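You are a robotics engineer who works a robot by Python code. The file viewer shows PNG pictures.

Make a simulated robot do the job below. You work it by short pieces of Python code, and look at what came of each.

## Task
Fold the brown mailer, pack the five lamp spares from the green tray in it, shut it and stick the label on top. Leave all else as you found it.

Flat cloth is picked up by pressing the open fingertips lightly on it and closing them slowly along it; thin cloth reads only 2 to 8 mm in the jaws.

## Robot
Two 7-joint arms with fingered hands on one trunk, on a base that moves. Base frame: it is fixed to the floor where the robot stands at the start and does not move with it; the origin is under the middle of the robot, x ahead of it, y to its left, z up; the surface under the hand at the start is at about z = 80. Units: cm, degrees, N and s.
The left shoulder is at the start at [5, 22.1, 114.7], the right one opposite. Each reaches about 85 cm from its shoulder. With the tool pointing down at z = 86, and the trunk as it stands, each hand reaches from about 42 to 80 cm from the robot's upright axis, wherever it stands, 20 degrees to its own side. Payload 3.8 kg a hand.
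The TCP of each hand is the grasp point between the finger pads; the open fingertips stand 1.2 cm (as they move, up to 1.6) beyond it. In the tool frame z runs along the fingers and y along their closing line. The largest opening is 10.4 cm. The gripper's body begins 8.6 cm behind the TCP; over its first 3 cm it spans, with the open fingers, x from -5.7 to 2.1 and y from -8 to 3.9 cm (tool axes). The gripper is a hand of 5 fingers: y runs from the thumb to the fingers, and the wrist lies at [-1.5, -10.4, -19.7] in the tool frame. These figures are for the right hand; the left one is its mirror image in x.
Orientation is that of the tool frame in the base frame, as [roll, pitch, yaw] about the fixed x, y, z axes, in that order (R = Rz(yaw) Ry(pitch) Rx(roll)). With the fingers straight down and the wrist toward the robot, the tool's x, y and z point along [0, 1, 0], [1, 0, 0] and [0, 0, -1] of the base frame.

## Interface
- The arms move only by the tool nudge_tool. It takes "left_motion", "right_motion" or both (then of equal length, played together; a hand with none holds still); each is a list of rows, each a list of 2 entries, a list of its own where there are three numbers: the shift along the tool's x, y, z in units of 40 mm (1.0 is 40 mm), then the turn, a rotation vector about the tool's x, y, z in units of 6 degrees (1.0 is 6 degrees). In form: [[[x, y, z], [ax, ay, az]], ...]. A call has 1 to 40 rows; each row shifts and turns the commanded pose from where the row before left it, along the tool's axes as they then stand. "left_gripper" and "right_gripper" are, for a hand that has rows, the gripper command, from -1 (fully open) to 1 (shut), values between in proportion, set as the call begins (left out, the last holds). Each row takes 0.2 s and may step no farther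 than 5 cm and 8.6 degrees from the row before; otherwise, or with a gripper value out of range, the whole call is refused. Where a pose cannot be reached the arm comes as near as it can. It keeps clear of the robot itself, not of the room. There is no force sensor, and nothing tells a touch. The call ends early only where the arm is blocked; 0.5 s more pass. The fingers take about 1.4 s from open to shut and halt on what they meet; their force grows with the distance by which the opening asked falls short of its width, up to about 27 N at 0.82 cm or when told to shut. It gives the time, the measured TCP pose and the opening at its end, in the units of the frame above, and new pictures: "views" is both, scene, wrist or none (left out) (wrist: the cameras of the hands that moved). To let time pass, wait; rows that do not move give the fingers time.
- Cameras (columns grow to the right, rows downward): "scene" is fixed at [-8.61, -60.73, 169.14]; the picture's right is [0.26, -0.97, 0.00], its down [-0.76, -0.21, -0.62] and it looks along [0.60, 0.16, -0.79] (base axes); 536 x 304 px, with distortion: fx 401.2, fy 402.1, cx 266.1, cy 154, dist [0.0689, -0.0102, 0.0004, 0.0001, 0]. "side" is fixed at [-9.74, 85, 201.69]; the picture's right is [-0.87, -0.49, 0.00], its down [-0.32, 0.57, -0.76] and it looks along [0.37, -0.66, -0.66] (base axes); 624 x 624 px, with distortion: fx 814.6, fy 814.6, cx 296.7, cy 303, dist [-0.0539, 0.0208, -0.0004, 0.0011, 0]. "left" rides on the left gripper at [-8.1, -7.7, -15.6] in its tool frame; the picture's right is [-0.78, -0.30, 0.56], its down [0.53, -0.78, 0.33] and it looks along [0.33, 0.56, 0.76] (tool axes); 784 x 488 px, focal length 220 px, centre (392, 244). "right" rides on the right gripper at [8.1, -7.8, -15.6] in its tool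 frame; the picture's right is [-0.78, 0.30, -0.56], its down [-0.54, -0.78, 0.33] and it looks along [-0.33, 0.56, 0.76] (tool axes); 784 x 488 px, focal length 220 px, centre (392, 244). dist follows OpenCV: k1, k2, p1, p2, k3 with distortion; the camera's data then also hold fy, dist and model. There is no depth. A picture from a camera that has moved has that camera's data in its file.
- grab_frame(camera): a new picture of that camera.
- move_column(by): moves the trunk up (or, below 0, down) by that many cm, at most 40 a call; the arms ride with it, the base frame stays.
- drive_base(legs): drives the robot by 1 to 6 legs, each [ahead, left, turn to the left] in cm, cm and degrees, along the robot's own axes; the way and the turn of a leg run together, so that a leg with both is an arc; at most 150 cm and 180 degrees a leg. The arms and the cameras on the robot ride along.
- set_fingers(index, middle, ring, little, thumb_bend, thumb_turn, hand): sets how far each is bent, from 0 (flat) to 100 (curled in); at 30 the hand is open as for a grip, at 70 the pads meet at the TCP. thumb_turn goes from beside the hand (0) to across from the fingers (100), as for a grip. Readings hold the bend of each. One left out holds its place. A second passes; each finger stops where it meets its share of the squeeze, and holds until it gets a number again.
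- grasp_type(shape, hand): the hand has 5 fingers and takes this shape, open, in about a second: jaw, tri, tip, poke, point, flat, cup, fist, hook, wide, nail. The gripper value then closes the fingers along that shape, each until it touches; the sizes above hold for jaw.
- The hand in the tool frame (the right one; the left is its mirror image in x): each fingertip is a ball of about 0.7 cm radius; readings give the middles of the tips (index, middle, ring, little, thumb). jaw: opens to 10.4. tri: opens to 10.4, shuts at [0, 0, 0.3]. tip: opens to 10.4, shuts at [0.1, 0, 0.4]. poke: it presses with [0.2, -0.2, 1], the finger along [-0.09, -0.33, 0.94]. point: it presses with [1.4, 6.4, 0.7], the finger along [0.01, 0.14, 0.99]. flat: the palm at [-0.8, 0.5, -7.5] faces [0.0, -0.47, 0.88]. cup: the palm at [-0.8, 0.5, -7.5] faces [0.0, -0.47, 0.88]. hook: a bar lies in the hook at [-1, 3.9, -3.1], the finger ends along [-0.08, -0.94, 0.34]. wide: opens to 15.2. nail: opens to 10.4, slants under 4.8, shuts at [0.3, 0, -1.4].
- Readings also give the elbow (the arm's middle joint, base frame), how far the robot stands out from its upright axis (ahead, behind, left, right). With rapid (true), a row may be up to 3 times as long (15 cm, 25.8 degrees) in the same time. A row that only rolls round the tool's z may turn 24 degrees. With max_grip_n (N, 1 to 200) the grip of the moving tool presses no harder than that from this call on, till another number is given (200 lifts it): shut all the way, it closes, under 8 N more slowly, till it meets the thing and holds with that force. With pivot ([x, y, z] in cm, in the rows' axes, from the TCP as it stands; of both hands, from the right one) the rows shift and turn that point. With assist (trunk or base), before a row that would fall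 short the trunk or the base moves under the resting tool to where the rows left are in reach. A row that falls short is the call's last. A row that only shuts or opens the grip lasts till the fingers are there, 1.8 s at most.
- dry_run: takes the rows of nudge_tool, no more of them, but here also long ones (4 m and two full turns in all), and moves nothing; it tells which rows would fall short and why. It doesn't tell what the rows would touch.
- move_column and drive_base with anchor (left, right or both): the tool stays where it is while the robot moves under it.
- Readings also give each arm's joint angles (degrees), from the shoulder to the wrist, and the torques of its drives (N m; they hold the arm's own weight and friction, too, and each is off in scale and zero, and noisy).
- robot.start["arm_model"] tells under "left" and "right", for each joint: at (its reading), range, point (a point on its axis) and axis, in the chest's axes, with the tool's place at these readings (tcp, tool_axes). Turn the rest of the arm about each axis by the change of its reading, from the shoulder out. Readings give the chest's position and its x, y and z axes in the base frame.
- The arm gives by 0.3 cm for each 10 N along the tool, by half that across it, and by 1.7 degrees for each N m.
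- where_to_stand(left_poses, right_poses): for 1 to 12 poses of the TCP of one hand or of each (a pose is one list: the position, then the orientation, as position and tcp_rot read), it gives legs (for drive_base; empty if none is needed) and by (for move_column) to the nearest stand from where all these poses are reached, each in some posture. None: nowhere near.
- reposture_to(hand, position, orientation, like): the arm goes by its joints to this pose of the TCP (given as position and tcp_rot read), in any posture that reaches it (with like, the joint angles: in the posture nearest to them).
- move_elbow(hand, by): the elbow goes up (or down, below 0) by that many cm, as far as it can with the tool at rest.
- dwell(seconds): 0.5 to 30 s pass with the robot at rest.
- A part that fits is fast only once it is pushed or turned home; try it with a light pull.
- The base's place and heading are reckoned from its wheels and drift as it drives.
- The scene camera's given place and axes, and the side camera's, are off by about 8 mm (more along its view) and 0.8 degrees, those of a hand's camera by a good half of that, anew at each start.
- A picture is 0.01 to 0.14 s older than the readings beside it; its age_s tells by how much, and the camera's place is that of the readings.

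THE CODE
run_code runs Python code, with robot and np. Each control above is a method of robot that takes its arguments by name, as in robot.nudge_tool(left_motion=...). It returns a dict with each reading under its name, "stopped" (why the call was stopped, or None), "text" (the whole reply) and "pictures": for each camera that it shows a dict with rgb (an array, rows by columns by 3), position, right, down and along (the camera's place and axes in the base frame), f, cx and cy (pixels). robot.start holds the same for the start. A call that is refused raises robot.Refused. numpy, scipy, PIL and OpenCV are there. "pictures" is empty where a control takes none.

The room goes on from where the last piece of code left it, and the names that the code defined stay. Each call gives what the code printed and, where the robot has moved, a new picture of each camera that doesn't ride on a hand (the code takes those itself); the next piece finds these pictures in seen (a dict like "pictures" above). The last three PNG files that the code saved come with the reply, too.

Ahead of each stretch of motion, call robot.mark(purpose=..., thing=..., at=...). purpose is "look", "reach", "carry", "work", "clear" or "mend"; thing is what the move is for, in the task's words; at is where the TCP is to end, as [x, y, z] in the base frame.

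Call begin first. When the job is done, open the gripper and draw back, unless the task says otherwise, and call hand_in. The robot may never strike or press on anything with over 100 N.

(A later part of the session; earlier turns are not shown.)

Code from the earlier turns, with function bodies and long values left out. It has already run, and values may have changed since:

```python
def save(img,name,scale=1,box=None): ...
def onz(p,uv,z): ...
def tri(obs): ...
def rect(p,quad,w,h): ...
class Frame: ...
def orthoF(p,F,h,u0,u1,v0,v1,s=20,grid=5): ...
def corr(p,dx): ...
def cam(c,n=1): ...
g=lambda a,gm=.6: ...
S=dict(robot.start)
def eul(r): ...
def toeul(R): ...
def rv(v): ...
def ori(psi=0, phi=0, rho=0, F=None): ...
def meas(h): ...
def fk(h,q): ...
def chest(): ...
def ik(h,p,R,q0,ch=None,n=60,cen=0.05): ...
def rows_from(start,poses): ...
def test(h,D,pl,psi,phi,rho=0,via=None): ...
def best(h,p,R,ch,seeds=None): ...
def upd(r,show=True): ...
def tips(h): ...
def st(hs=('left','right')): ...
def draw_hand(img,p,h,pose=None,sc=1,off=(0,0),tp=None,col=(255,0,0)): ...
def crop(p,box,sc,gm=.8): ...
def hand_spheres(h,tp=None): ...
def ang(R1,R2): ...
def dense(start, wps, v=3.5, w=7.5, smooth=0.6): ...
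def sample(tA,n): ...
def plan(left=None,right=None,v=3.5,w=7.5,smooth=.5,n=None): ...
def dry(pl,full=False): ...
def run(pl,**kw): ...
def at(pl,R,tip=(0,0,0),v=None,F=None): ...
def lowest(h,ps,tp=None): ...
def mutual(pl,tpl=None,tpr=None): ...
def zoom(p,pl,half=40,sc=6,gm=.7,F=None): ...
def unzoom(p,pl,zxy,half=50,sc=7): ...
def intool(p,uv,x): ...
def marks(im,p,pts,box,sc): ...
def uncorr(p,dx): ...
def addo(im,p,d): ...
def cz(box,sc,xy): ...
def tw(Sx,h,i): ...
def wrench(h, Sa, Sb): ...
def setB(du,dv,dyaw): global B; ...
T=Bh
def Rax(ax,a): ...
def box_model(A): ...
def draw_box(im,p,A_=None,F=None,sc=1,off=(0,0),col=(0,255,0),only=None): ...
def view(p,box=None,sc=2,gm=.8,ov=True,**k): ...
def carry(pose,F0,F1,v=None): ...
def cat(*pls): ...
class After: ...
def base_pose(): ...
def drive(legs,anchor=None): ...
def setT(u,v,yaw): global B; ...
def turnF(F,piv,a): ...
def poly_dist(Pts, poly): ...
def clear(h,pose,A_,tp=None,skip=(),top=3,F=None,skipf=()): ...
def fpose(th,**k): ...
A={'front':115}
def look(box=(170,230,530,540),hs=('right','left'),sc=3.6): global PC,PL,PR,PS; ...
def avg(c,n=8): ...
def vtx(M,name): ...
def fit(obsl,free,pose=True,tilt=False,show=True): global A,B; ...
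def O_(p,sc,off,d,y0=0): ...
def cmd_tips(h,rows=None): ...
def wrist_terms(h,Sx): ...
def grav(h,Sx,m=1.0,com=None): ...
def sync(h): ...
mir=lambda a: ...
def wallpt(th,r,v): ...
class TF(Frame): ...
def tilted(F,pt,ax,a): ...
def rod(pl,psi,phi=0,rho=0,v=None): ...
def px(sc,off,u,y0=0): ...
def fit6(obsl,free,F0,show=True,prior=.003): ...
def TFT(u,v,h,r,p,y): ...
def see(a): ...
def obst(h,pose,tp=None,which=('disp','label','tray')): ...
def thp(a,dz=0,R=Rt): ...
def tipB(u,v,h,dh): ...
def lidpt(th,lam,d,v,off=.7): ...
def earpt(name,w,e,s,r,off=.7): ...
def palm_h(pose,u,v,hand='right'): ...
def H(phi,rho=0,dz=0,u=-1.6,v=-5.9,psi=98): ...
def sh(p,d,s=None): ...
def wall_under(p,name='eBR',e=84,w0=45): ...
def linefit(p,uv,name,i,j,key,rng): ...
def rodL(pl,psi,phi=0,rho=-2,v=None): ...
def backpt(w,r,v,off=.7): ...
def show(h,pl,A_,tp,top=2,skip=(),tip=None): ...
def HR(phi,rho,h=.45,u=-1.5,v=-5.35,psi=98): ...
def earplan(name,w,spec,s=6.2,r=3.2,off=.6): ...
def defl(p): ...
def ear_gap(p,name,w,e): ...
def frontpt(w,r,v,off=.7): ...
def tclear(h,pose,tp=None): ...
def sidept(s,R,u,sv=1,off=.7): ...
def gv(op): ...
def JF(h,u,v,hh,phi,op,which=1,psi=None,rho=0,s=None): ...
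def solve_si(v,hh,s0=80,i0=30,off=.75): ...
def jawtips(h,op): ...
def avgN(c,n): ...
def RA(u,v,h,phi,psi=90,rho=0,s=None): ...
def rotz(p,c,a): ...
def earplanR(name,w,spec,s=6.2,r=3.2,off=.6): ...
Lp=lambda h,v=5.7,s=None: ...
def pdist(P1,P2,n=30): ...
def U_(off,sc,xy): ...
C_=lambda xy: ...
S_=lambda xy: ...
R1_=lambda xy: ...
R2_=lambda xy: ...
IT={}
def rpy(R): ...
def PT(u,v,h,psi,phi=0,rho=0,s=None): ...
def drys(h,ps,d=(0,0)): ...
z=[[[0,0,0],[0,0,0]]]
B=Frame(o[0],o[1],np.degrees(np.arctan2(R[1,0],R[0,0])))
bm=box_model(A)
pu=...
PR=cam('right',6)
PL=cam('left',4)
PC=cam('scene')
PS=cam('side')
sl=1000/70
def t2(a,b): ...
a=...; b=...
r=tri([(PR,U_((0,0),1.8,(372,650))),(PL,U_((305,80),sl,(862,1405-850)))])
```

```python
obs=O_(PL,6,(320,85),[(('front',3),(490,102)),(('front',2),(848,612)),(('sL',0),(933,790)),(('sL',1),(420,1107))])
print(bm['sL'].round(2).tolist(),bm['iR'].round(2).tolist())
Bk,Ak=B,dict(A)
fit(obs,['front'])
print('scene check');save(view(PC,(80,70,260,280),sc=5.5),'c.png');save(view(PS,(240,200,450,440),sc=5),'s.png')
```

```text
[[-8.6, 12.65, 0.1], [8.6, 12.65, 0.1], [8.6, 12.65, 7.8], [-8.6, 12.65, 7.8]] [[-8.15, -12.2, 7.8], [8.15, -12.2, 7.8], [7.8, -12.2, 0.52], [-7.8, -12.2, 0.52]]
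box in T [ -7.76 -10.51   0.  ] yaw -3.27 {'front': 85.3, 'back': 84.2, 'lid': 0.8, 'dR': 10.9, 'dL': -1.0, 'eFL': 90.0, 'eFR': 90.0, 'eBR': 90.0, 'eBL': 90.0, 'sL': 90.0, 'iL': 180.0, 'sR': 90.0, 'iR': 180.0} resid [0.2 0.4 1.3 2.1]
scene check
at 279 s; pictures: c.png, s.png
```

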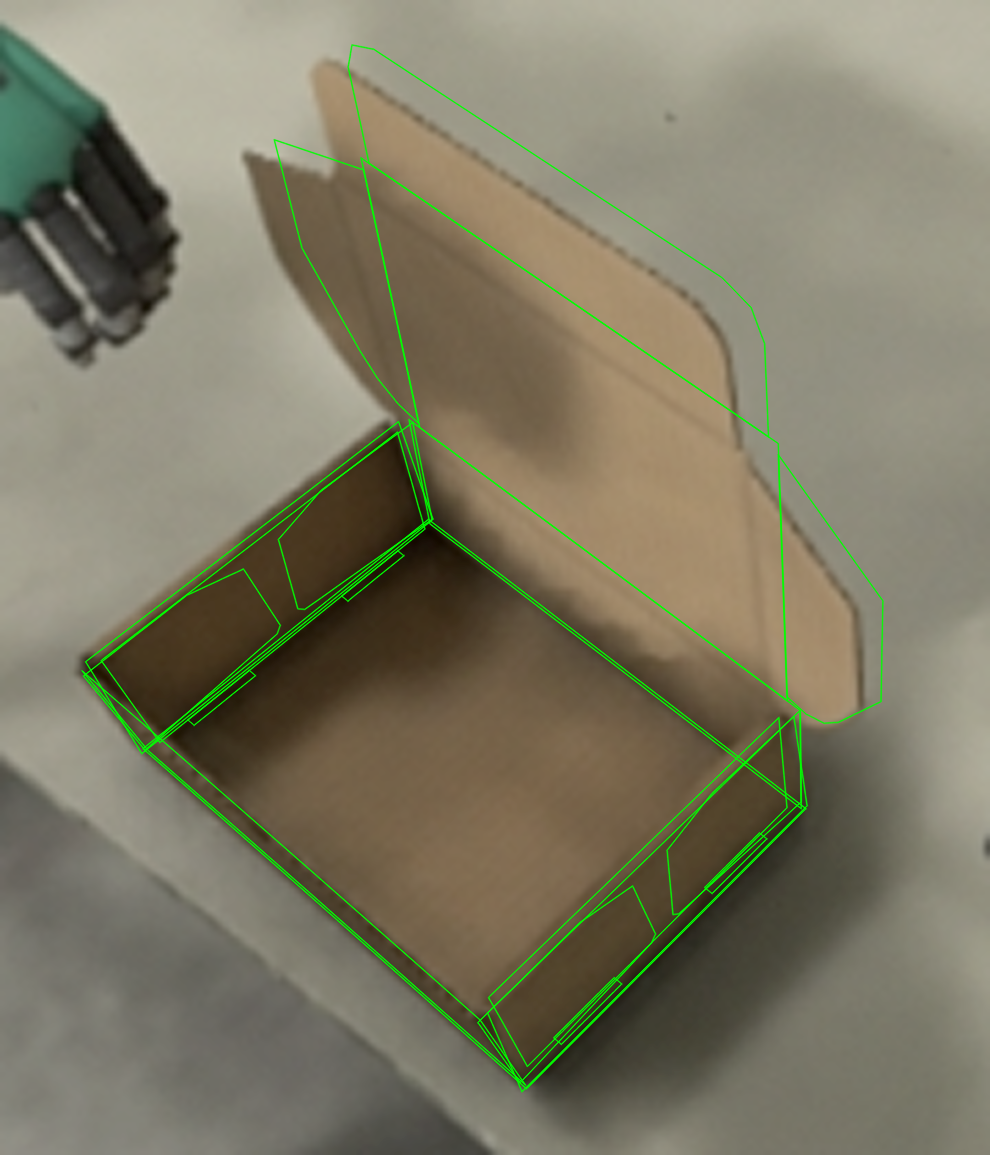

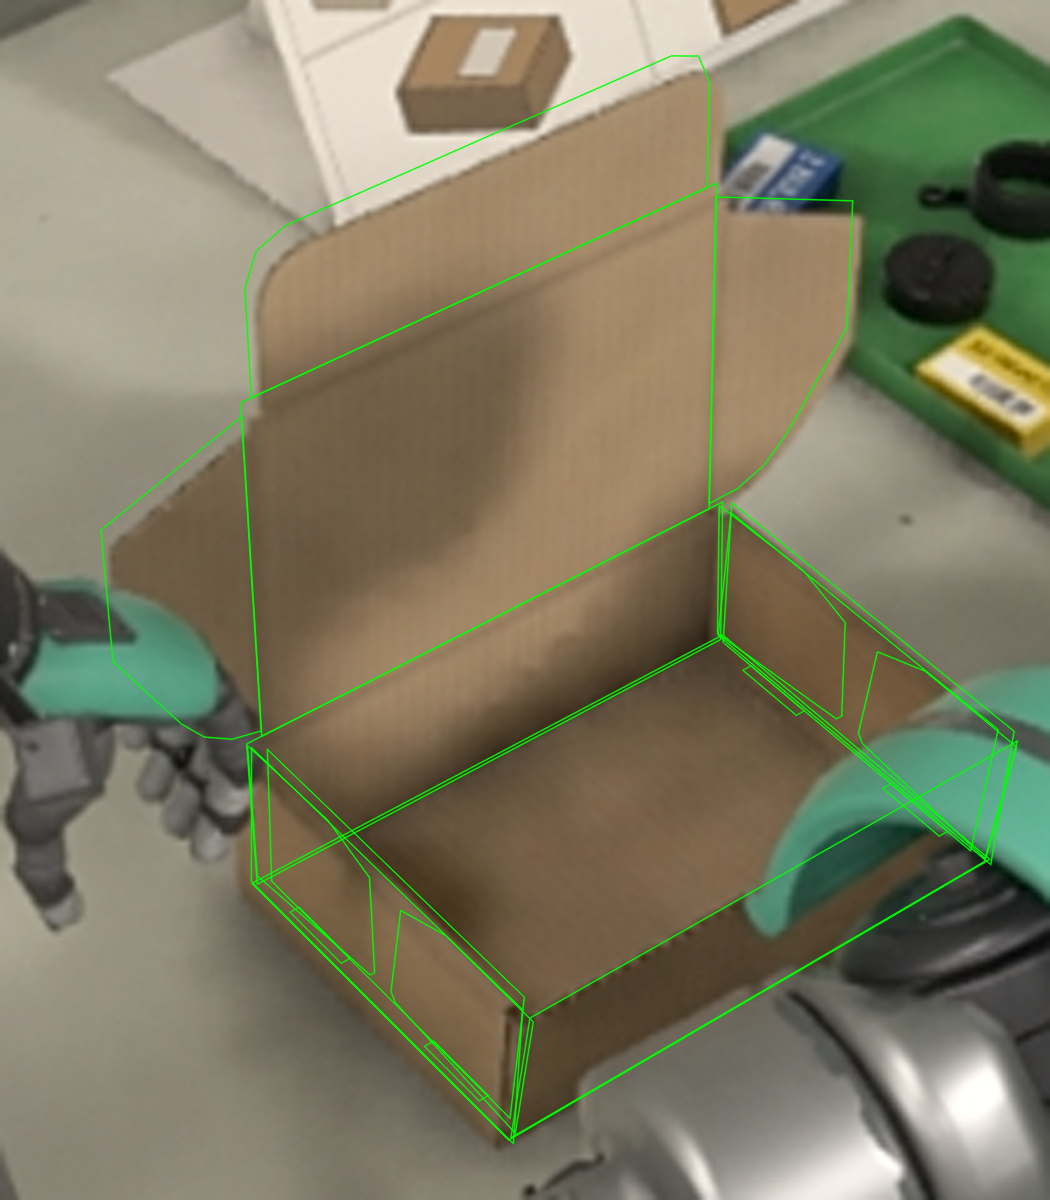

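```python
obs2=obs+O_(PC,5.5,(80,70),[(('front',2),(80,668)),(('sR',0),(523,1093)),(('sL',2),(388,420)),(('dL',5),(244,152)),(('dR',5),(855,607)),(('lid',3),(742,452)),(('lid',2),(332,175))])+O_(PS,5,(240,200),[(('sL',0),(500,1148)),(('sL',1),(236,886)),(('sL',3),(507,1010)),(('dR',5),(862,218)),(('dL',5),(108,550)),(('lid',2),(260,413)),(('lid',3),(722,200))])
fit(obs2,['front','back','lid','dR','dL'])
# items: grasp pose in T, item shape relative to TCP (tool frame as spheres)
def boxpts(c,l,w,ang,h0,h1,st=.7):
    a=np.radians(ang);e=np.array([np.cos(a),np.sin(a)]);f=np.array([-e[1],e[0]])
    return np.array([[*(np.array(c)+e*x+f*y),hh] for x in np.linspace(-l/2,l/2,int(l/st)+2) for y in np.linspace(-w/2,w/2,int(w/st)+2) for hh in np.linspace(h0,h1,3)])
def cylpts(c,r,h0,h1):
    return np.array([[c[0]+rr*np.cos(a),c[1]+rr*np.sin(a),hh] for rr in(r,r*.6,r*.2) for a in np.linspace(0,2*np.pi,24,endpoint=False) for hh in np.linspace(h0,h1,3)])
ITEM={}
ITEM['fin']=dict(c=(-2.7,-53.67),psi=-27.4,w=4.55,h=1.9,xo=0.5,pts=np.vstack([boxpts((-2.7,-53.67),7.5,4.55,62.6,.4,2.9),boxpts((-0.7,-49.8),1.3,2.3,62.6,.4,2.0)]))
ITEM['cap']=dict(c=(10.3,-48.45),psi=-10,w=5.2,h=1.8,xo=0.25,pts=cylpts((10.3,-48.45),2.6,.4,2.5))
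ITEM['ring']=dict(c=(12.25,-56.55),psi=-10,w=5.5,h=2.3,xo=0.25,pts=np.vstack([cylpts((12.25,-56.55),2.75,.4,3.0),cylpts((15.6,-53.8),.8,.4,1.3),cylpts((14.3,-61.2),.8,.4,1.3),boxpts((12.0,-60.8),3,1.2,100,.4,1.5)]))
ITEM['yellow']=dict(c=(2.55,-44.25),psi=1.5,w=6.6,h=2.0,xo=0.25,pts=boxpts((2.55,-44.25),6.6,4.5,1.5,.4,2.55))
ITEM['blue']=dict(c=(20.0,-46.3),psi=20.5,w=4.2,h=2.5,xo=1.2,pts=boxpts((20.0,-46.3),7.3,4.2,110.5,.4,2.9))
def gpose(k,phi=0,dh=0,s=None):
    I=ITEM[k];a=np.radians(I['psi']);x=np.array([-np.sin(a),np.cos(a)])
    c=np.array(I['c'])+x*I['xo'];return PT(c[0],c[1],I['h']+dh,I['psi'],phi,0,s)
def ppose(k,u,v,psi,phi=0,dh=0,s=None):
    I=ITEM[k];a=np.radians(psi);x=np.array([-np.sin(a),np.cos(a)])
    c=np.array([u,v])+x*I['xo'];return at((c[0],c[1],I['h']-.15+dh),ori(psi,phi),(0,0,0),s)
def placed(k,u,v,psi):
    I=ITEM[k];a=np.radians(psi-I['psi']);Rz=np.array([[np.cos(a),-np.sin(a)],[np.sin(a),np.cos(a)]])
    P=I['pts'].copy();P[:,:2]=(P[:,:2]-I['c'])@Rz.T+[u,v];P[:,2]-=.2;return P
from scipy.spatial.distance import cdist
HS={k:hand_spheres('right',jawtips('right',I['w']+1.0)) for k,I in ITEM.items()}
def wallclear(W,r):
    top=np.maximum(0,W[:,2]-7.9)
    dl=np.hypot(np.maximum(0,12.0-np.abs(W[:,1])),top)
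    df=np.hypot(np.maximum(0,W[:,0]+8.2+.08*np.minimum(W[:,2],7.5)),np.maximum(0,W[:,2]-7.6))
    db=8.2+.06*np.minimum(W[:,2],7.5)-W[:,0]
    return (np.minimum(np.minimum(dl,df),db)-r).min()
def score(order,X,det=False):
    prev=[];cs=[]
    for k,(u,v,psi,phi) in zip(order,X):
        P=placed(k,u,v,psi);p,R=ppose(k,u,v,psi,phi)[:2];C,r,nm=HS[k];W=B.l(C@R.T+p)
        c=[wallclear(W,r),10.9-np.abs(P[:,1]).max(),P[:,0].min()+6.8,8.1-P[:,0].max()]
        if prev:
            Q=np.vstack(prev);low=W[:,2]<6
            c+=[(cdist(W[low],Q).min(1)-r[low]).min(),cdist(P[::3,:2],Q[::3,:2]).min()-.2]
        cs.append(c);prev.append(P)
    if det: return cs
    a=np.concatenate(cs);return -np.log(np.exp(-4*np.minimum(a,1.5)).sum())/4
L1=(['fin','cap','ring','yellow','blue'],[(3.2,5,0,-10),(-3,6,0,-10),(0,-6,0,0),(0,0,0,0),(0,0,0,0)])
import time;t0=time.time();print(score(*L1),time.time()-t0)
```

```text
box in T [ -7.63 -10.22   0.  ] yaw -2.84 {'front': 84.8, 'back': 85.2, 'lid': 3.9, 'dR': 12.4, 'dL': -0.0, 'eFL': 90.0, 'eFR': 90.0, 'eBR': 90.0, 'eBL': 90.0, 'sL': 90.0, 'iL': 180.0, 'sR': 90.0, 'iR': 180.0} resid [1.  1.8 1.1 2.7 0.5 1.6 1.1 0.5 1.1 1.6 1.1 1.7 1.6 2.  0.3 0.6 2.4 1.2]
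-1.6375800643194236 0.0071258544921875
at 279 s; pictures: none, as the robot has not moved
```

```python
rng=np.random.default_rng(0)
def opt(order,X0,freepsi=('cap','ring'),n=1500):
    X=np.array(X0,float);best=score(order,X)-.004*np.abs(X[:,3]).sum()
    for it in range(n):
        Y=X.copy();s=1.2*(1-it/n)+.1
        for i in rng.choice(5,rng.integers(1,3),replace=False):
            Y[i,:2]+=rng.normal(0,.6*s,2);Y[i,3]=np.clip(Y[i,3]+rng.normal(0,4*s),-15,15)
            if order[i] in freepsi: Y[i,2]=np.clip(Y[i,2]+rng.normal(0,8*s),-30,95)
        sc=score(order,Y)-.004*np.abs(Y[:,3]).sum()
        if sc>best:X,best=Y,sc
    return X,best
C1=[(['fin','cap','ring','yellow','blue'],[(4.2,6,0,10),(4,-0.5,0,10),(0,-6.5,60,0),(-2.8,0.5,0,-10),(-3,6.5,0,-10)]),
    (['fin','blue','cap','ring','yellow'],[(4.3,6,0,10),(4.3,-4,0,10),(-3,7.5,0,-10),(-3,0,0,-10),(-2.8,-8,0,-10)]),
    (['fin','blue','cap','yellow','ring'],[(4.3,6,0,10),(-3.5,6.3,0,-10),(4,-1,0,10),(-2.8,-1,0,-10),(0,-7,80,0)]),
    (['fin','blue','cap','yellow','ring'],[(0,7,90,0),(3,1,90,0),(-3.5,1,90,0),(-3.5,-6,90,0),(2,-6,90,0)]),
    (['fin','blue','ring','cap','yellow'],[(4.3,6,0,10),(-3.5,6.3,0,-10),(4,-4,0,10),(-3,-1,0,-10),(-2.8,-7.5,0,-10)]),
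   ]
RES=[]
for o,X0 in C1:
    t0=time.time();X,b=opt(o,X0);RES.append((o,X,b));print(o,round(b,2),round(time.time()-t0),'s');print(X.round(1).tolist());print([np.round(c,1).tolist() for c in score(o,X,True)])
```

```text
['fin', 'cap', 'ring', 'yellow', 'blue'] -0.42 6 s
[[0.7, 5.3, 0.0, -0.1], [-0.4, 0.3, -18.0, 1.6], [-1.4, -7.3, 54.3, -2.1], [-1.3, -1.8, 0.0, 0.3], [0.7, 6.9, 0.0, -0.4]]
[[1.5, 0.6, 5.2, 5.2], [2.8, 8.0, 3.8, 5.9, 0.9, 0.0], [0.2, 0.5, 2.6, 3.7, 0.5, 0.5], [1.3, 6.9, 2.2, 6.1, 0.5, -0.1], [1.5, 0.3, 5.4, 5.3, 0.4, 0.0]]
['fin', 'blue', 'cap', 'ring', 'yellow'] -0.61 7 s
[[2.0, 5.3, 0.0, 1.4], [-2.1, -6.0, 0.0, 0.2], [-1.3, 5.6, -18.1, 0.5], [-0.4, 0.3, -19.1, -0.4], [-1.4, -5.6, 0.0, -0.1]]
[[0.2, 0.6, 6.6, 3.8], [1.2, 1.3, 2.6, 8.1, 4.9, 3.7], [2.0, 2.7, 3.0, 6.8, -0.4, -0.1], [3.0, 5.5, 3.7, 4.0, 1.1, -0.1], [1.2, 3.0, 2.1, 6.2, 0.8, -0.1]]
['fin', 'blue', 'cap', 'yellow', 'ring'] -0.74 5 s
[[0.8, 5.6, 0.0, 0.6], [-2.6, 4.9, 0.0, 2.0], [3.1, -2.9, -29.2, 5.7], [-2.6, -0.2, 0.0, 0.5], [1.6, -5.7, 77.4, 3.3]]
[[1.4, 0.3, 5.4, 5.0], [0.5, 2.4, 2.1, 8.6, -0.4, 0.0], [0.1, 5.4, 7.3, 2.4, 0.8, 1.9], [0.0, 8.5, 0.9, 7.4, -0.2, 0.0], [0.6, 2.5, 5.0, 0.7, -0.3, -0.1]]
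['fin', 'blue', 'cap', 'yellow', 'ring'] -0.32 6 s
[[-0.7, 3.3, 90.0, 0.8], [1.0, 3.3, 90.0, 0.4], [-0.8, 3.3, 94.7, 0.9], [-3.9, -5.3, 90.0, 0.0], [1.7, -5.4, 67.9, 0.5]]
[[2.4, 5.3, 1.1, 5.1], [2.4, 5.5, 4.1, 3.5, 0.4, 0.1], [2.2, 5.0, 3.4, 6.3, 0.8, -0.2], [0.7, 2.3, 0.6, 9.8, 0.6, 2.6], [0.6, 2.8, 5.8, 0.6, 0.9, 0.5]]
['fin', 'blue', 'ring', 'cap', 'yellow'] -0.4 5 s
[[-0.8, 5.0, 0.0, -0.6], [-0.8, 6.0, 0.0, 0.1], [0.5, -2.4, -14.9, 0.1], [1.0, -5.3, 2.7, -1.1], [0.3, -6.0, 0.0, 0.0]]
[[2.4, 0.9, 3.7, 6.6], [2.5, 1.2, 3.9, 6.8, 0.4, 0.0], [1.9, 2.7, 4.6, 3.2, 1.5, 0.7], [0.9, 3.0, 5.2, 4.5, 1.0, -0.1], [0.8, 2.7, 3.8, 4.5, 0.6, -0.1]]
at 279 s; pictures: none, as the robot has not moved
```

```python
def score(order,X,det=False):
    prev=[];cs=[]
    for k,(u,v,psi,phi) in zip(order,X):
        P=placed(k,u,v,psi);p,R=ppose(k,u,v,psi,phi)[:2];C,r,nm=HS[k];W=B.l(C@R.T+p)
        c=[wallclear(W,r),11.2-np.abs(P[:,1]).max(),P[:,0].min()+7.2,8.1-P[:,0].max()]
        if prev:
            Q=np.vstack(prev);low=W[:,2]<6;d=cdist(P[::3,:2],Q[::3,:2]).min(1)
            c+=[(cdist(W[low],Q).min(1)-r[low]).min(),d.min()-.15*(d<.5).sum()]
        cs.append(c);prev.append(P)
    if det: return cs
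    a=np.concatenate(cs);return -np.log(np.exp(-4*np.minimum(a,1.5)).sum())/4
C1+=[(['fin','cap','yellow','blue','ring'],[(3.5,5.5,0,10),(-3.5,7.5,0,-10),(-2.8,1,0,-10),(1,-2,90,0),(0,-7.5,80,0)]),
     (['fin','cap','yellow','blue','ring'],[(0,7.2,90,0),(3.8,1.5,45,0),(-3.2,1.5,0,-10),(3.8,-6,0,10),(-3,-6,0,-10)]),
     (['fin','blue','cap','yellow','ring'],[(0,7.2,90,0),(3,1.2,90,0),(-3.8,1.2,60,0),(3.5,-6.5,90,10),(-3,-6,0,-10)]),
     (['fin','blue','ring','cap','yellow'],[(0,7.2,90,0),(3,1.2,90,0),(1,-6.5,80,0),(-3.8,1.2,60,0),(-3.5,-6.5,90,0)])]
RES=[]
for o,X0 in C1:
    t0=time.time();X,b=opt(o,X0,n=2500);RES.append((o,X,b));print(o,round(b,2),round(time.time()-t0),'s');print(X.round(1).tolist());print([np.round(c,1).tolist() for c in score(o,X,True)])
```

```text
['fin', 'cap', 'ring', 'yellow', 'blue'] -0.73 9 s
[[3.3, 5.8, 0.0, 15.0], [3.8, -1.6, -27.5, 15.0], [-1.4, -7.5, 50.1, -0.2], [-2.9, 0.4, 0.0, -5.0], [-3.4, 7.1, 0.0, -1.6]]
[[0.0, 0.3, 8.2, 2.5], [0.1, 7.1, 8.4, 1.7, 0.8, 1.1], [0.2, 0.3, 3.1, 3.6, 0.3, 2.6], [0.1, 8.6, 1.0, 7.7, -0.3, 0.5], [-0.1, 0.5, 1.7, 9.4, -0.1, 0.8]]
['fin', 'blue', 'cap', 'ring', 'yellow'] -0.85 10 s
[[3.5, 5.5, 0.0, 15.0], [3.1, -6.3, 0.0, 12.7], [-3.7, 7.5, -30.0, -0.4], [-3.8, 1.4, -20.7, -6.9], [-3.1, -7.1, 0.0, -1.3]]
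[[-0.2, 0.7, 8.4, 2.3], [0.1, 1.2, 8.2, 2.9, 5.6, 4.5], [0.1, 1.1, 0.9, 9.2, 0.1, 2.3], [0.0, 6.8, 0.6, 7.3, 0.5, 0.5], [-0.4, 1.8, 0.8, 7.9, -0.5, 0.6]]
['fin', 'blue', 'cap', 'yellow', 'ring'] -0.84 9 s
[[2.0, 6.1, 0.0, 0.7], [-3.1, 7.0, 0.0, -0.2], [3.1, -0.6, -15.2, 8.0], [-3.2, 0.2, 0.0, -5.8], [1.0, -6.5, 85.8, -0.7]]
[[0.2, 0.1, 6.9, 3.9], [0.2, 0.6, 2.0, 9.1, -0.4, 0.7], [-0.0, 8.0, 7.7, 2.4, 0.8, 0.3], [-0.2, 8.7, 0.7, 8.0, -0.4, -0.0], [-0.2, 2.0, 4.3, 1.3, -0.2, 0.6]]
['fin', 'blue', 'cap', 'yellow', 'ring'] -0.68 9 s
[[2.5, 6.7, 90.0, 12.8], [2.5, 1.4, 90.0, 8.6], [-4.3, 3.4, 94.8, -0.0], [-4.6, -5.2, 90.0, 0.2], [1.2, -6.5, 57.2, -0.1]]
[[-0.1, 2.2, 4.7, 1.8], [0.8, 7.7, 6.1, 1.9, -0.4, 0.9], [1.9, 5.2, 0.3, 9.8, -0.3, 0.1], [0.9, 2.7, 0.4, 10.4, 0.2, 1.7], [0.7, 1.9, 5.7, 1.0, 1.0, 0.8]]
['fin', 'blue', 'ring', 'cap', 'yellow'] -0.87 8 s
[[3.3, 5.9, 0.0, 15.0], [-3.4, 7.2, 0.0, -0.3], [3.1, -5.5, -10.2, 14.0], [-1.2, -0.8, 19.0, 0.2], [-3.4, -6.6, 0.0, -15.0]]
[[-0.0, 0.3, 8.2, 2.5], [-0.1, 0.3, 1.7, 9.4, -0.1, 2.3], [0.3, -0.1, 7.5, 0.8, 6.0, 4.2], [1.8, 7.8, 3.4, 6.7, 0.0, 1.0], [-0.2, 2.3, 0.5, 8.2, -0.4, 0.3]]
['fin', 'cap', 'yellow', 'blue', 'ring'] -0.76 8 s
[[3.4, 6.0, 0.0, 15.0], [-3.8, 8.0, -30.0, -0.4], [-2.9, 2.5, 0.0, -7.4], [3.2, -2.4, 90.0, 1.3], [-3.8, -6.7, 61.6, 0.2]]
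[[-0.0, 0.1, 8.3, 2.5], [0.0, 0.6, 0.8, 9.3, 0.0, 2.3], [0.1, 6.5, 1.0, 7.7, -0.4, 0.7], [0.2, 6.7, 6.7, 1.3, 0.2, 0.5], [0.3, 1.8, 0.7, 6.0, -0.3, 0.9]]
['fin', 'cap', 'yellow', 'blue', 'ring'] -0.81 8 s
[[-1.6, 5.8, 90.0, 6.1], [3.5, -1.0, 85.8, 15.0], [-3.0, 0.9, 0.0, -2.4], [3.4, -7.7, 0.0, 15.0], [-3.8, -4.6, -30.0, -1.2]]
[[0.2, 3.1, 0.6, 6.0], [-0.1, 7.7, 8.1, 2.0, 0.3, 2.1], [-0.1, 8.1, 0.9, 7.8, -0.4, 0.5], [0.0, -0.1, 8.5, 2.6, 2.6, 0.5], [0.0, 0.7, 0.7, 7.0, 0.2, 0.5]]
['fin', 'blue', 'cap', 'yellow', 'ring'] -0.88 9 s
[[1.1, 6.7, 90.0, 13.6], [2.6, 1.7, 90.0, -2.0], [-4.3, 1.9, 90.5, 2.3], [2.7, -6.4, 90.0, -0.1], [-4.1, -3.9, -22.7, -7.3]]
[[-0.0, 2.3, 3.3, 3.2], [0.7, 7.4, 6.2, 1.8, -0.4, 0.5], [2.3, 6.8, 0.3, 9.8, -0.4, 0.3], [-0.3, 1.5, 7.7, 3.1, 0.3, 2.7], [-0.1, 1.5, 0.4, 7.5, -0.3, 0.5]]
['fin', 'blue', 'ring', 'cap', 'yellow'] -0.76 9 s
[[-1.7, 6.0, 90.0, 3.3], [2.9, 0.6, 90.0, 7.0], [1.4, -7.1, 50.1, 0.0], [-4.4, 0.8, 80.3, 10.9], [-4.3, -5.8, 90.0, 0.7]]
[[-0.2, 2.9, 0.5, 6.0], [0.5, 8.5, 6.4, 1.6, -0.2, 1.0], [0.5, 0.6, 5.9, 0.8, 1.1, 0.6], [1.5, 7.8, 0.2, 9.9, -0.4, 0.3], [0.1, 2.1, 0.6, 10.2, -0.2, 0.8]]
at 279 s; pictures: none, as the robot has not moved
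```

```python
def opt(order,X0,freepsi=('cap','ring'),n=1500):
    X=np.array(X0,float);best=score(order,X)-.004*np.abs(X[:,3]).sum()
    for it in range(n):
        Y=X.copy();s=1.2*(1-it/n)+.1
        for i in rng.choice(len(order),rng.integers(1,3),replace=False):
            Y[i,:2]+=rng.normal(0,.6*s,2);Y[i,3]=np.clip(Y[i,3]+rng.normal(0,4*s),-15,15)
            if order[i] in freepsi: Y[i,2]=np.clip(Y[i,2]+rng.normal(0,8*s),-30,95)
        sc=score(order,Y)-.004*np.abs(Y[:,3]).sum()
        if sc>best:X,best=Y,sc
    return X,best
C2=[(['fin','blue','yellow','ring'],[(0,6,90,0),(3,0,90,0),(-4,0,90,0),(0,-7,70,0)]),
    (['fin','blue','yellow','ring'],[(0,6,90,0),(3,0,90,0),(-4,-4,90,0),(2,-7,60,0)]),
    (['fin','yellow','blue','ring'],[(0,6,90,0),(-1,0.5,0,0),(3,-6,0,10),(-3,-6,0,0)]),
    (['fin','ring','yellow','blue'],[(2,6,0,0),(2,-5,0,0),(-2.8,0,0,0),(-3,6.5,0,0)]),
    (['fin','blue','ring','yellow'],[(2,6,0,0),(2,-6,0,0),(-3.5,5,0,0),(-2,-0.5,0,0)]),
    (['fin','blue','ring','yellow'],[(0,6,90,0),(0,0,90,0),(2,-6.5,70,0),(-4,-5,90,0)]),
    (['fin','ring','blue','yellow'],[(0,6,90,0),(0,-6.5,80,0),(3,0,90,0),(-4,0,90,0)]),
    (['fin','ring','blue','yellow'],[(2,5.5,0,0),(-2,-5,0,0),(3,-6,0,0),(-4,3,90,0)]),
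    (['fin','blue','yellow','ring'],[(2,5.5,0,0),(2,-5,0,0),(-4,3,90,0),(-3.5,-5.5,0,0)]),
    (['fin','blue','ring','yellow'],[(2,5.5,0,0),(2,-5,0,0),(-3.5,-5.5,0,0),(-4,4,90,0)]),
    (['fin','yellow','ring','blue'],[(1,6,0,0),(-1,-1,0,0),(0,-7,70,0),(-3.5,6,0,0)]),
    (['fin','ring','yellow','blue'],[(0,6,90,0),(0,-7,70,0),(3,0,90,0),(-3,0,0,0)]),
   ]
RES=[]
for o,X0 in C2:
    t0=time.time();X,b=opt(o,X0,n=2000);RES.append((o,X,b));print(o,round(b,2),round(time.time()-t0),'s');print('  ',X.round(1).tolist());print('  ',[np.round(c,1).tolist() for c in score(o,X,True)])
```

```text
['fin', 'blue', 'yellow', 'ring'] -0.43 6 s
   [[2.4, 6.3, 90.0, 11.4], [2.6, -0.4, 90.0, 6.1], [-4.7, 2.0, 90.0, 9.3], [-1.9, -7.3, 48.4, -0.5]]
   [[0.1, 2.6, 4.6, 1.9], [0.8, 8.7, 6.1, 1.9, 0.2, 2.4], [2.0, 5.9, 0.3, 10.5, 0.1, 0.1], [0.4, 0.3, 2.6, 4.1, 0.3, 0.7]]
['fin', 'blue', 'yellow', 'ring'] -0.4 6 s
   [[-1.6, 5.9, 90.0, 7.4], [3.0, 0.6, 90.0, 8.5], [-4.3, -3.8, 90.0, 1.7], [1.3, -7.1, 53.2, -0.0]]
   [[0.3, 3.1, 0.6, 5.9], [0.4, 8.5, 6.5, 1.5, -0.2, 0.9], [2.1, 4.1, 0.6, 10.2, 0.4, 1.4], [0.4, 1.0, 5.7, 0.9, 0.9, 0.6]]
['fin', 'yellow', 'blue', 'ring'] -0.59 6 s
   [[1.9, 6.7, 90.0, 15.0], [-2.8, 1.7, 0.0, -3.6], [3.2, -2.7, 0.0, 14.9], [-3.0, -7.0, 45.2, 15.0]]
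   [[0.1, 2.3, 4.1, 2.5], [0.1, 7.2, 1.1, 7.6, 1.0, 0.5], [0.2, 4.8, 8.3, 2.8, 0.1, 0.6], [0.3, 0.4, 1.5, 5.3, -0.1, 0.9]]
['fin', 'ring', 'yellow', 'blue'] -0.62 6 s
   [[2.0, 5.7, 0.0, 2.4], [1.7, -5.9, 24.0, 0.0], [-2.5, -0.1, 0.0, -3.3], [-3.1, 6.5, 0.0, -1.0]]
   [[0.3, 0.5, 7.0, 3.8], [0.2, 0.1, 6.2, 1.3, 4.6, 2.9], [0.4, 8.9, 1.4, 7.3, -0.2, -0.1], [0.3, 1.0, 2.0, 9.1, -0.4, 0.7]]
['fin', 'blue', 'ring', 'yellow'] -0.45 5 s
   [[3.3, 5.9, 0.0, 15.0], [0.7, -7.0, 0.0, -0.0], [-4.3, 7.9, -30.0, -7.2], [0.0, -0.5, 0.0, -0.2]]
   [[0.0, 0.3, 8.2, 2.5], [0.8, 0.6, 5.8, 5.3, 6.5, 5.5], [-0.1, 0.5, 0.1, 7.5, 0.3, 0.3], [1.8, 8.4, 3.9, 4.8, 1.0, 0.5]]
['fin', 'blue', 'ring', 'yellow'] -0.61 6 s
   [[1.1, 6.3, 90.0, 8.6], [-0.6, 1.5, 90.0, 2.2], [1.4, -6.5, 58.2, -0.1], [-4.1, -6.0, 90.0, 0.8]]
   [[-0.1, 2.6, 3.3, 3.3], [4.0, 7.6, 2.9, 5.1, -0.4, 0.3], [0.7, 2.0, 5.8, 0.9, 1.0, 0.9], [0.0, 1.9, 0.8, 10.0, -0.2, 0.6]]
['fin', 'ring', 'blue', 'yellow'] -0.3 5 s
   [[2.2, 6.6, 90.0, 15.0], [1.1, -7.5, 60.2, -13.1], [2.3, -0.0, 90.0, 6.1], [-4.5, -1.6, 90.0, 0.5]]
   [[0.1, 2.3, 4.3, 2.2], [0.4, 0.9, 5.6, 1.1, 5.8, 7.0], [1.1, 9.1, 5.8, 2.2, 0.1, 0.6], [2.1, 6.3, 0.5, 10.3, 0.5, 0.9]]
['fin', 'ring', 'blue', 'yellow'] -0.25 6 s
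   [[1.3, 4.1, 0.0, 0.2], [-3.0, -5.9, 22.2, -8.4], [2.2, -3.8, 0.0, 1.4], [-4.1, 4.7, 90.0, -0.1]]
   [[0.9, 2.1, 6.2, 4.5], [0.7, 0.1, 1.4, 6.1, 2.8, 1.4], [0.1, 3.8, 7.3, 3.8, 0.2, 0.5], [0.6, 3.2, 0.8, 10.0, 0.9, 0.9]]
['fin', 'blue', 'yellow', 'ring'] -0.26 6 s
   [[1.4, 3.6, 0.0, 0.0], [3.2, -6.8, 0.0, 15.0], [-4.0, 4.3, 90.0, -0.0], [-4.0, -3.4, -30.0, -6.6]]
   [[0.7, 2.6, 6.4, 4.4], [0.2, 0.7, 8.3, 2.8, 4.5, 3.0], [1.0, 3.6, 0.9, 9.9, 0.9, 1.0], [0.2, 1.9, 0.5, 7.2, 0.1, 0.8]]
['fin', 'blue', 'ring', 'yellow'] -0.55 6 s
   [[1.5, 4.5, 0.0, 0.0], [3.0, -3.4, 0.0, 11.7], [-2.6, -5.0, 9.4, 1.4], [-3.9, 4.6, 90.0, -0.2]]
   [[0.7, 1.7, 6.4, 4.3], [0.1, 4.1, 8.1, 3.0, 2.0, 0.5], [0.2, 0.5, 1.8, 6.4, -0.4, 0.3], [0.7, 3.3, 1.1, 9.7, 0.5, 0.9]]
['fin', 'yellow', 'ring', 'blue'] -0.68 8 s
   [[1.2, 6.3, 0.0, 0.9], [-0.0, -0.1, 0.0, -0.0], [1.1, -7.9, 53.5, -8.7], [-4.0, 6.9, 0.0, -9.0]]
   [[1.0, -0.1, 6.1, 4.6], [1.9, 8.8, 3.9, 4.8, 1.4, 0.5], [0.1, 0.2, 5.5, 1.2, 0.6, 0.3], [-0.0, 0.6, 1.1, 10.0, -0.5, 0.8]]
['fin', 'ring', 'yellow', 'blue'] -0.73 8 s
   [[2.2, 5.9, 90.0, 6.2], [-0.8, -7.1, 43.2, 0.5], [2.5, -0.5, 90.0, 12.5], [-4.4, -0.3, 0.0, -13.4]]
   [[0.1, 3.0, 4.4, 2.1], [0.9, 0.1, 3.7, 3.1, 6.4, 5.7], [-0.1, 7.4, 7.5, 3.3, -0.3, 0.3], [-0.1, 7.3, 0.7, 10.4, -0.2, 0.5]]
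at 279 s; pictures: none, as the robot has not moved
```

```python
ITEM['blue'].update(c=(19.7,-46.35),xo=1.6,pts=boxpts((19.7,-46.35),7.3,4.2,110.5,.4,2.9))
LAY={'fin':(0.3,5.4,0),'yellow':(0.2,-0.9,0),'blue':(0.3,-7.1,0)}
print([np.round(c,1).tolist() for c in score(['fin','yellow','blue'],[LAY[k]+(0,) for k in('fin','yellow','blue')],True)])
def show(pl,op,h='right',every=1,item=None):
    tp=jawtips(h,op)
    for i,b in enumerate(pl[h]):
        if i%every==0 or i==len(pl[h])-1: print(i,T.l(b[0]).round(1),clear(h,b,A,tp,top=2),obst(h,b,tp,('disp','label'))[0])
g1=gpose('fin')
pa=plan(right=[gpose('fin',dh=5),g1+(1.6,)],v=3.5)
with After(pa):
    u,v,ps=LAY['fin']
    pb=plan(right=[gpose('fin',dh=3.5,s=2.0),PT(-6,-42,11.5,-14),PT(-8.3,-24,12,-3),ppose('fin',u,v-1,ps,dh=9.3),ppose('fin',u,v,ps,dh=4.5),ppose('fin',u,v,ps,s=1.5)],v=4.2)
show(pb,4.55)
dry(cat(pa,pb),True)
```

```text
[[1.9, 0.8, 5.2, 5.5], [1.6, 8.0, 4.1, 4.6, 2.0, -0.8], [1.1, 0.4, 5.4, 5.7, 1.0, -0.9]]
0 [ -2.5 -53.2   2.3] [(11.8, 'dR', 'cam'), (18.2, 'lid', 'cam')] (16.8, 'label', 'cam')
1 [ -2.5 -53.2   3.9] [(11.8, 'dR', 'cam'), (18.2, 'lid', 'cam')] (17.6, 'label', 'index')
2 [ -2.8 -52.1   5.8] [(11.2, 'dR', 'cam'), (17.5, 'lid', 'cam')] (16.8, 'label', 'index')
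3 [ -3.8 -48.9   7.8] [(10.1, 'dR', 'cam'), (15.7, 'lid', 'cam')] (14.4, 'label', 'index')
4 [ -5.  -45.3   9.7] [(10.3, 'dR', 'cam'), (14.6, 'lid', 'cam')] (12.7, 'label', 'index')
5 [ -5.9 -41.6  11.2] [(11.4, 'dR', 'cam'), (11.6, 'dR', 'palm')] (11.8, 'label', 'index')
6 [ -6.6 -37.6  11.6] [(7.8, 'dR', 'palm'), (7.9, 'dR', 'index')] (11.6, 'label', 'index')
7 [ -7.1 -33.4  11.7] [(4.0, 'dR', 'index'), (4.6, 'dR', 'palm')] (11.8, 'label', 'middle')
8 [ -7.6 -29.3  11.9] [(1.3, 'dR', 'index'), (1.9, 'dR', 'middle')] (12.3, 'label', 'middle')
9 [ -8.1 -25.2  11.9] [(1.7, 'dR', 'middle'), (1.7, 'dR', 'ring')] (12.9, 'label', 'middle')
10 [ -8.1 -21.   11.8] [(2.8, 'dR', 'middle'), (2.8, 'dR', 'ring')] (14.1, 'label', 'ring')
11 [ -7.8 -16.8  11.6] [(2.8, 'lid', 'middle'), (3.2, 'lid', 'ring')] (15.6, 'label', 'ring')
12 [ -7.6 -12.7  11.4] [(2.7, 'lid', 'middle'), (3.2, 'lid', 'ring')] (17.8, 'label', 'little')
13 [-7.3 -8.5 11.2] [(2.7, 'lid', 'middle'), (3.1, 'lid', 'ring')] (20.4, 'label', 'little')
14 [-7.1 -5.4  9.7] [(2.6, 'lid', 'middle'), (3.0, 'lid', 'ring')] (22.5, 'label', 'little')
15 [-7.  -4.5  6.5] [(2.6, 'lid', 'middle'), (3.0, 'lid', 'ring')] (22.6, 'label', 'little')
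16 [-7.  -4.3  4.7] [(2.5, 'lid', 'middle'), (2.5, 'back', 'middle')] (22.5, 'label', 'little')
17 [-7.  -4.3  3.2] [(1.8, 'base', 'middle'), (1.9, 'base', 'index')] (22.4, 'label', 'little')
18 [-7.  -4.3  2. ] [(0.7, 'base', 'middle'), (0.7, 'base', 'index')] (22.4, 'label', 'little')
19 [-7.  -4.3  1.7] [(0.4, 'base', 'middle'), (0.5, 'base', 'index')] (22.4, 'label', 'little')
27 rows: every row is in reach
right fingertips at the last pose, as now bent (base frame): [[40.7, -19.2, 81.4], [40.0, -20.7, 81.4], [39.5, -22.2, 81.8], [39.0, -23.7, 83.0], [33.6, -16.7, 81.5]]
at 279 s; pictures: scene, side
```

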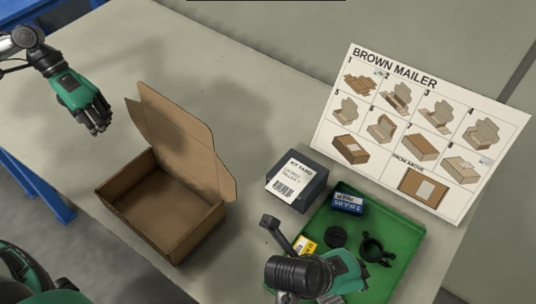

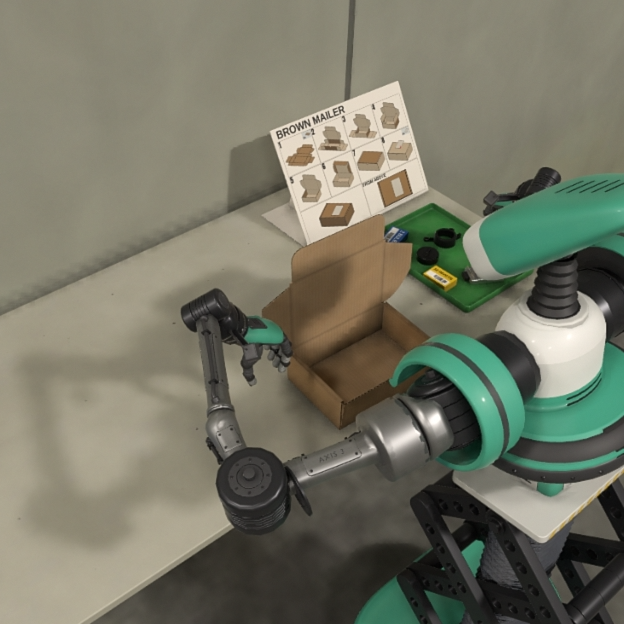

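```python
LAY={'fin':(0.3,5.9,0),'yellow':(0.2,-0.7,0),'blue':(0.3,-7.2,0)}
W3=lambda p:[float(x) for x in p[0]]
robot.mark(purpose="reach",thing="finned lamp spare",at=W3(g1))
run(pa)
upd(robot.nudge_tool(right_motion=z,right_gripper=1.0,max_grip_n=15),False)
print(T.l(meas('right')[0]),S['right_finger_gap'],S['right_bend'],S['right_fingertips'])
PR=cam('right',4);save(view(PR,sc=1.8,ov=False),'hc.png');PR1=PR
```

```text
TEXT: right joints allow a turn about the tool's z of: [60.0, -210.0]
[ -2.37 -53.3    1.83] 4.49 [52.0, 52.0, 53.0, 56.0, 53.0, 100.0] [[0.52, 3.02, 0.4], [-1.06, 3.02, 0.4], [-2.65, 2.86, -0.01], [-4.16, 2.77, -1.18], [0.09, -3.06, 0.31]]
at 282 s; pictures: scene, side, hc.png
```

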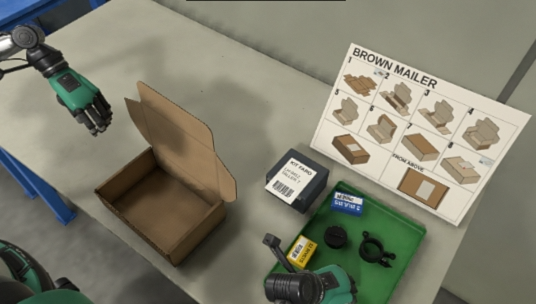

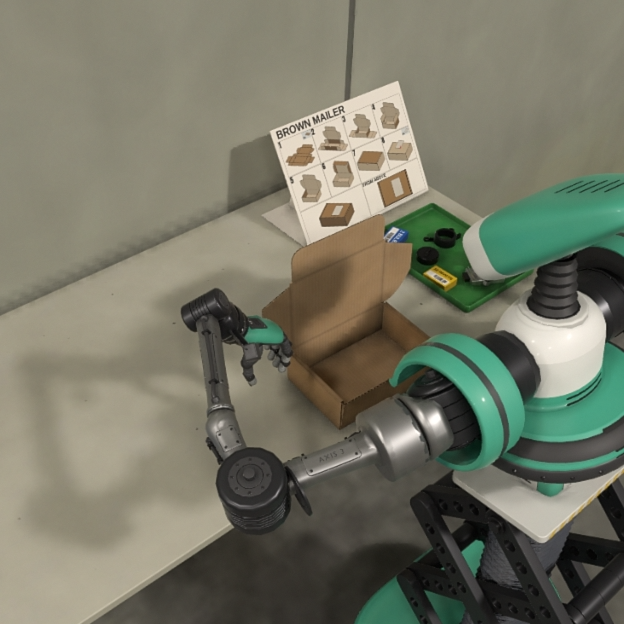

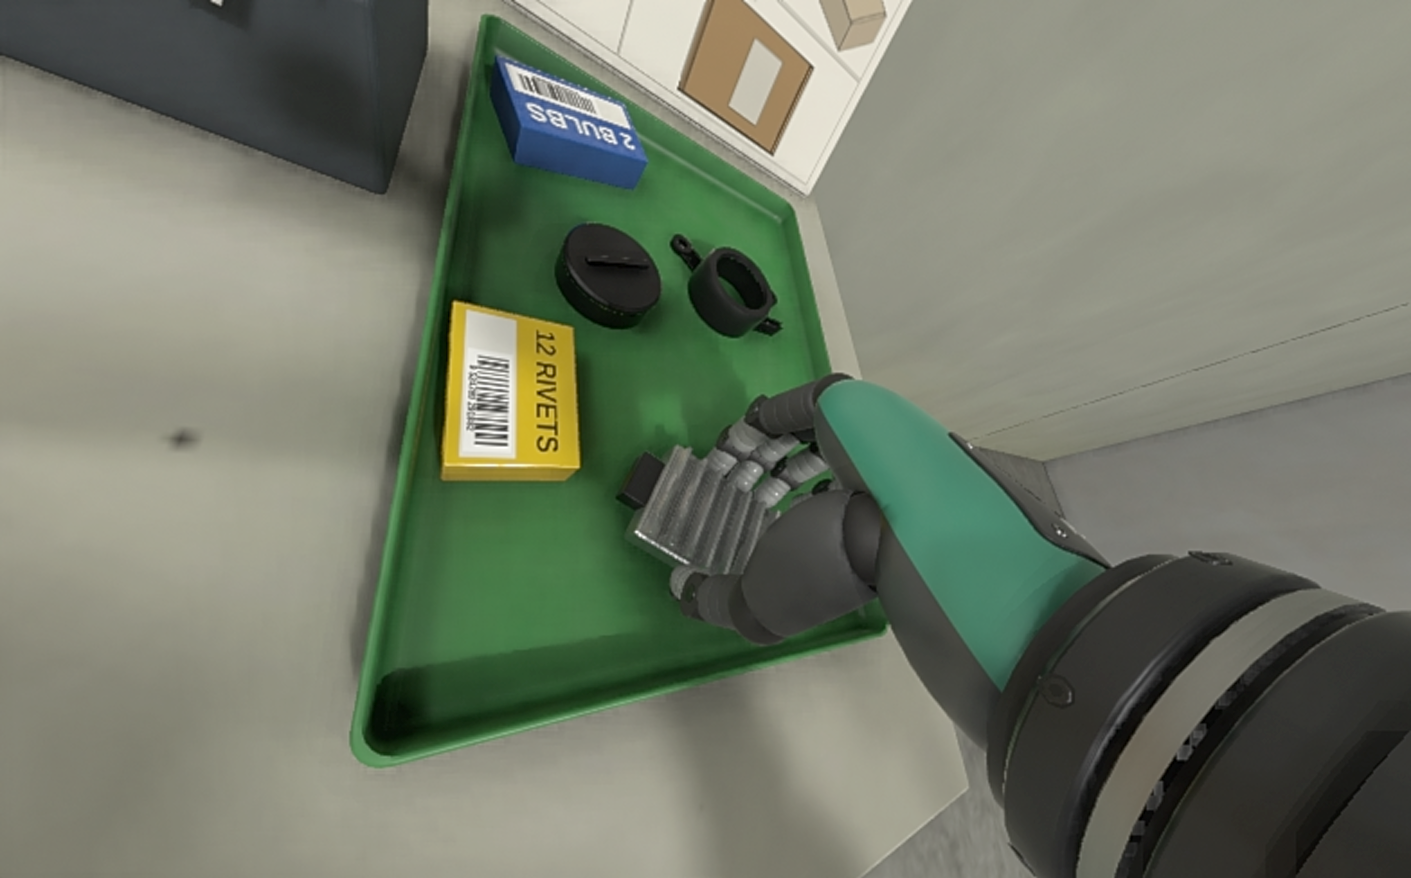

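```python
u,v,ps=LAY['fin']
pb=plan(right=[gpose('fin',dh=3.5,s=2.0),PT(-7.5,-42,11.5,-14),PT(-10,-27,12,-4),ppose('fin',u-.5,v-2,ps,dh=9.5),ppose('fin',u,v,ps,dh=4.5),ppose('fin',u,v,ps,s=1.5)],v=4.2)
robot.mark(purpose="carry",thing="finned lamp spare",at=W3(pb['right'][-1]))
run(pb);st(('right',));look(box=(200,200,560,510))
```

```text
TEXT: right hand out of reach, approached as far as the arm can: row 7 (row 7: joint 4 at its end (1 is at the shoulder); short by 2.0 cm and 1.0 degrees) | right joints allow a turn about the tool's z of: [30.0, -240.0]
right tcp [  1.34 -29.58  11.22] err [  1.04 -35.98   9.47] rot err [ 0.21  0.08 -9.82] gap 4.31 bend [53.0, 53.0, 53.0, 57.0, 55.0, 100.0]
   tips [[4.4, -29.59, 10.82], [4.13, -31.14, 10.81], [3.69, -32.88, 11.21], [3.24, -34.1, 12.38], [-1.63, -29.05, 10.95]]
   q [4.6, 65.1, -0.5, 143.8, 39.2, -88.8, 58.3] elbow [-14.66, -59.49, 102.21]
at 284 s; pictures: scene, side, hc.png, side.png
```

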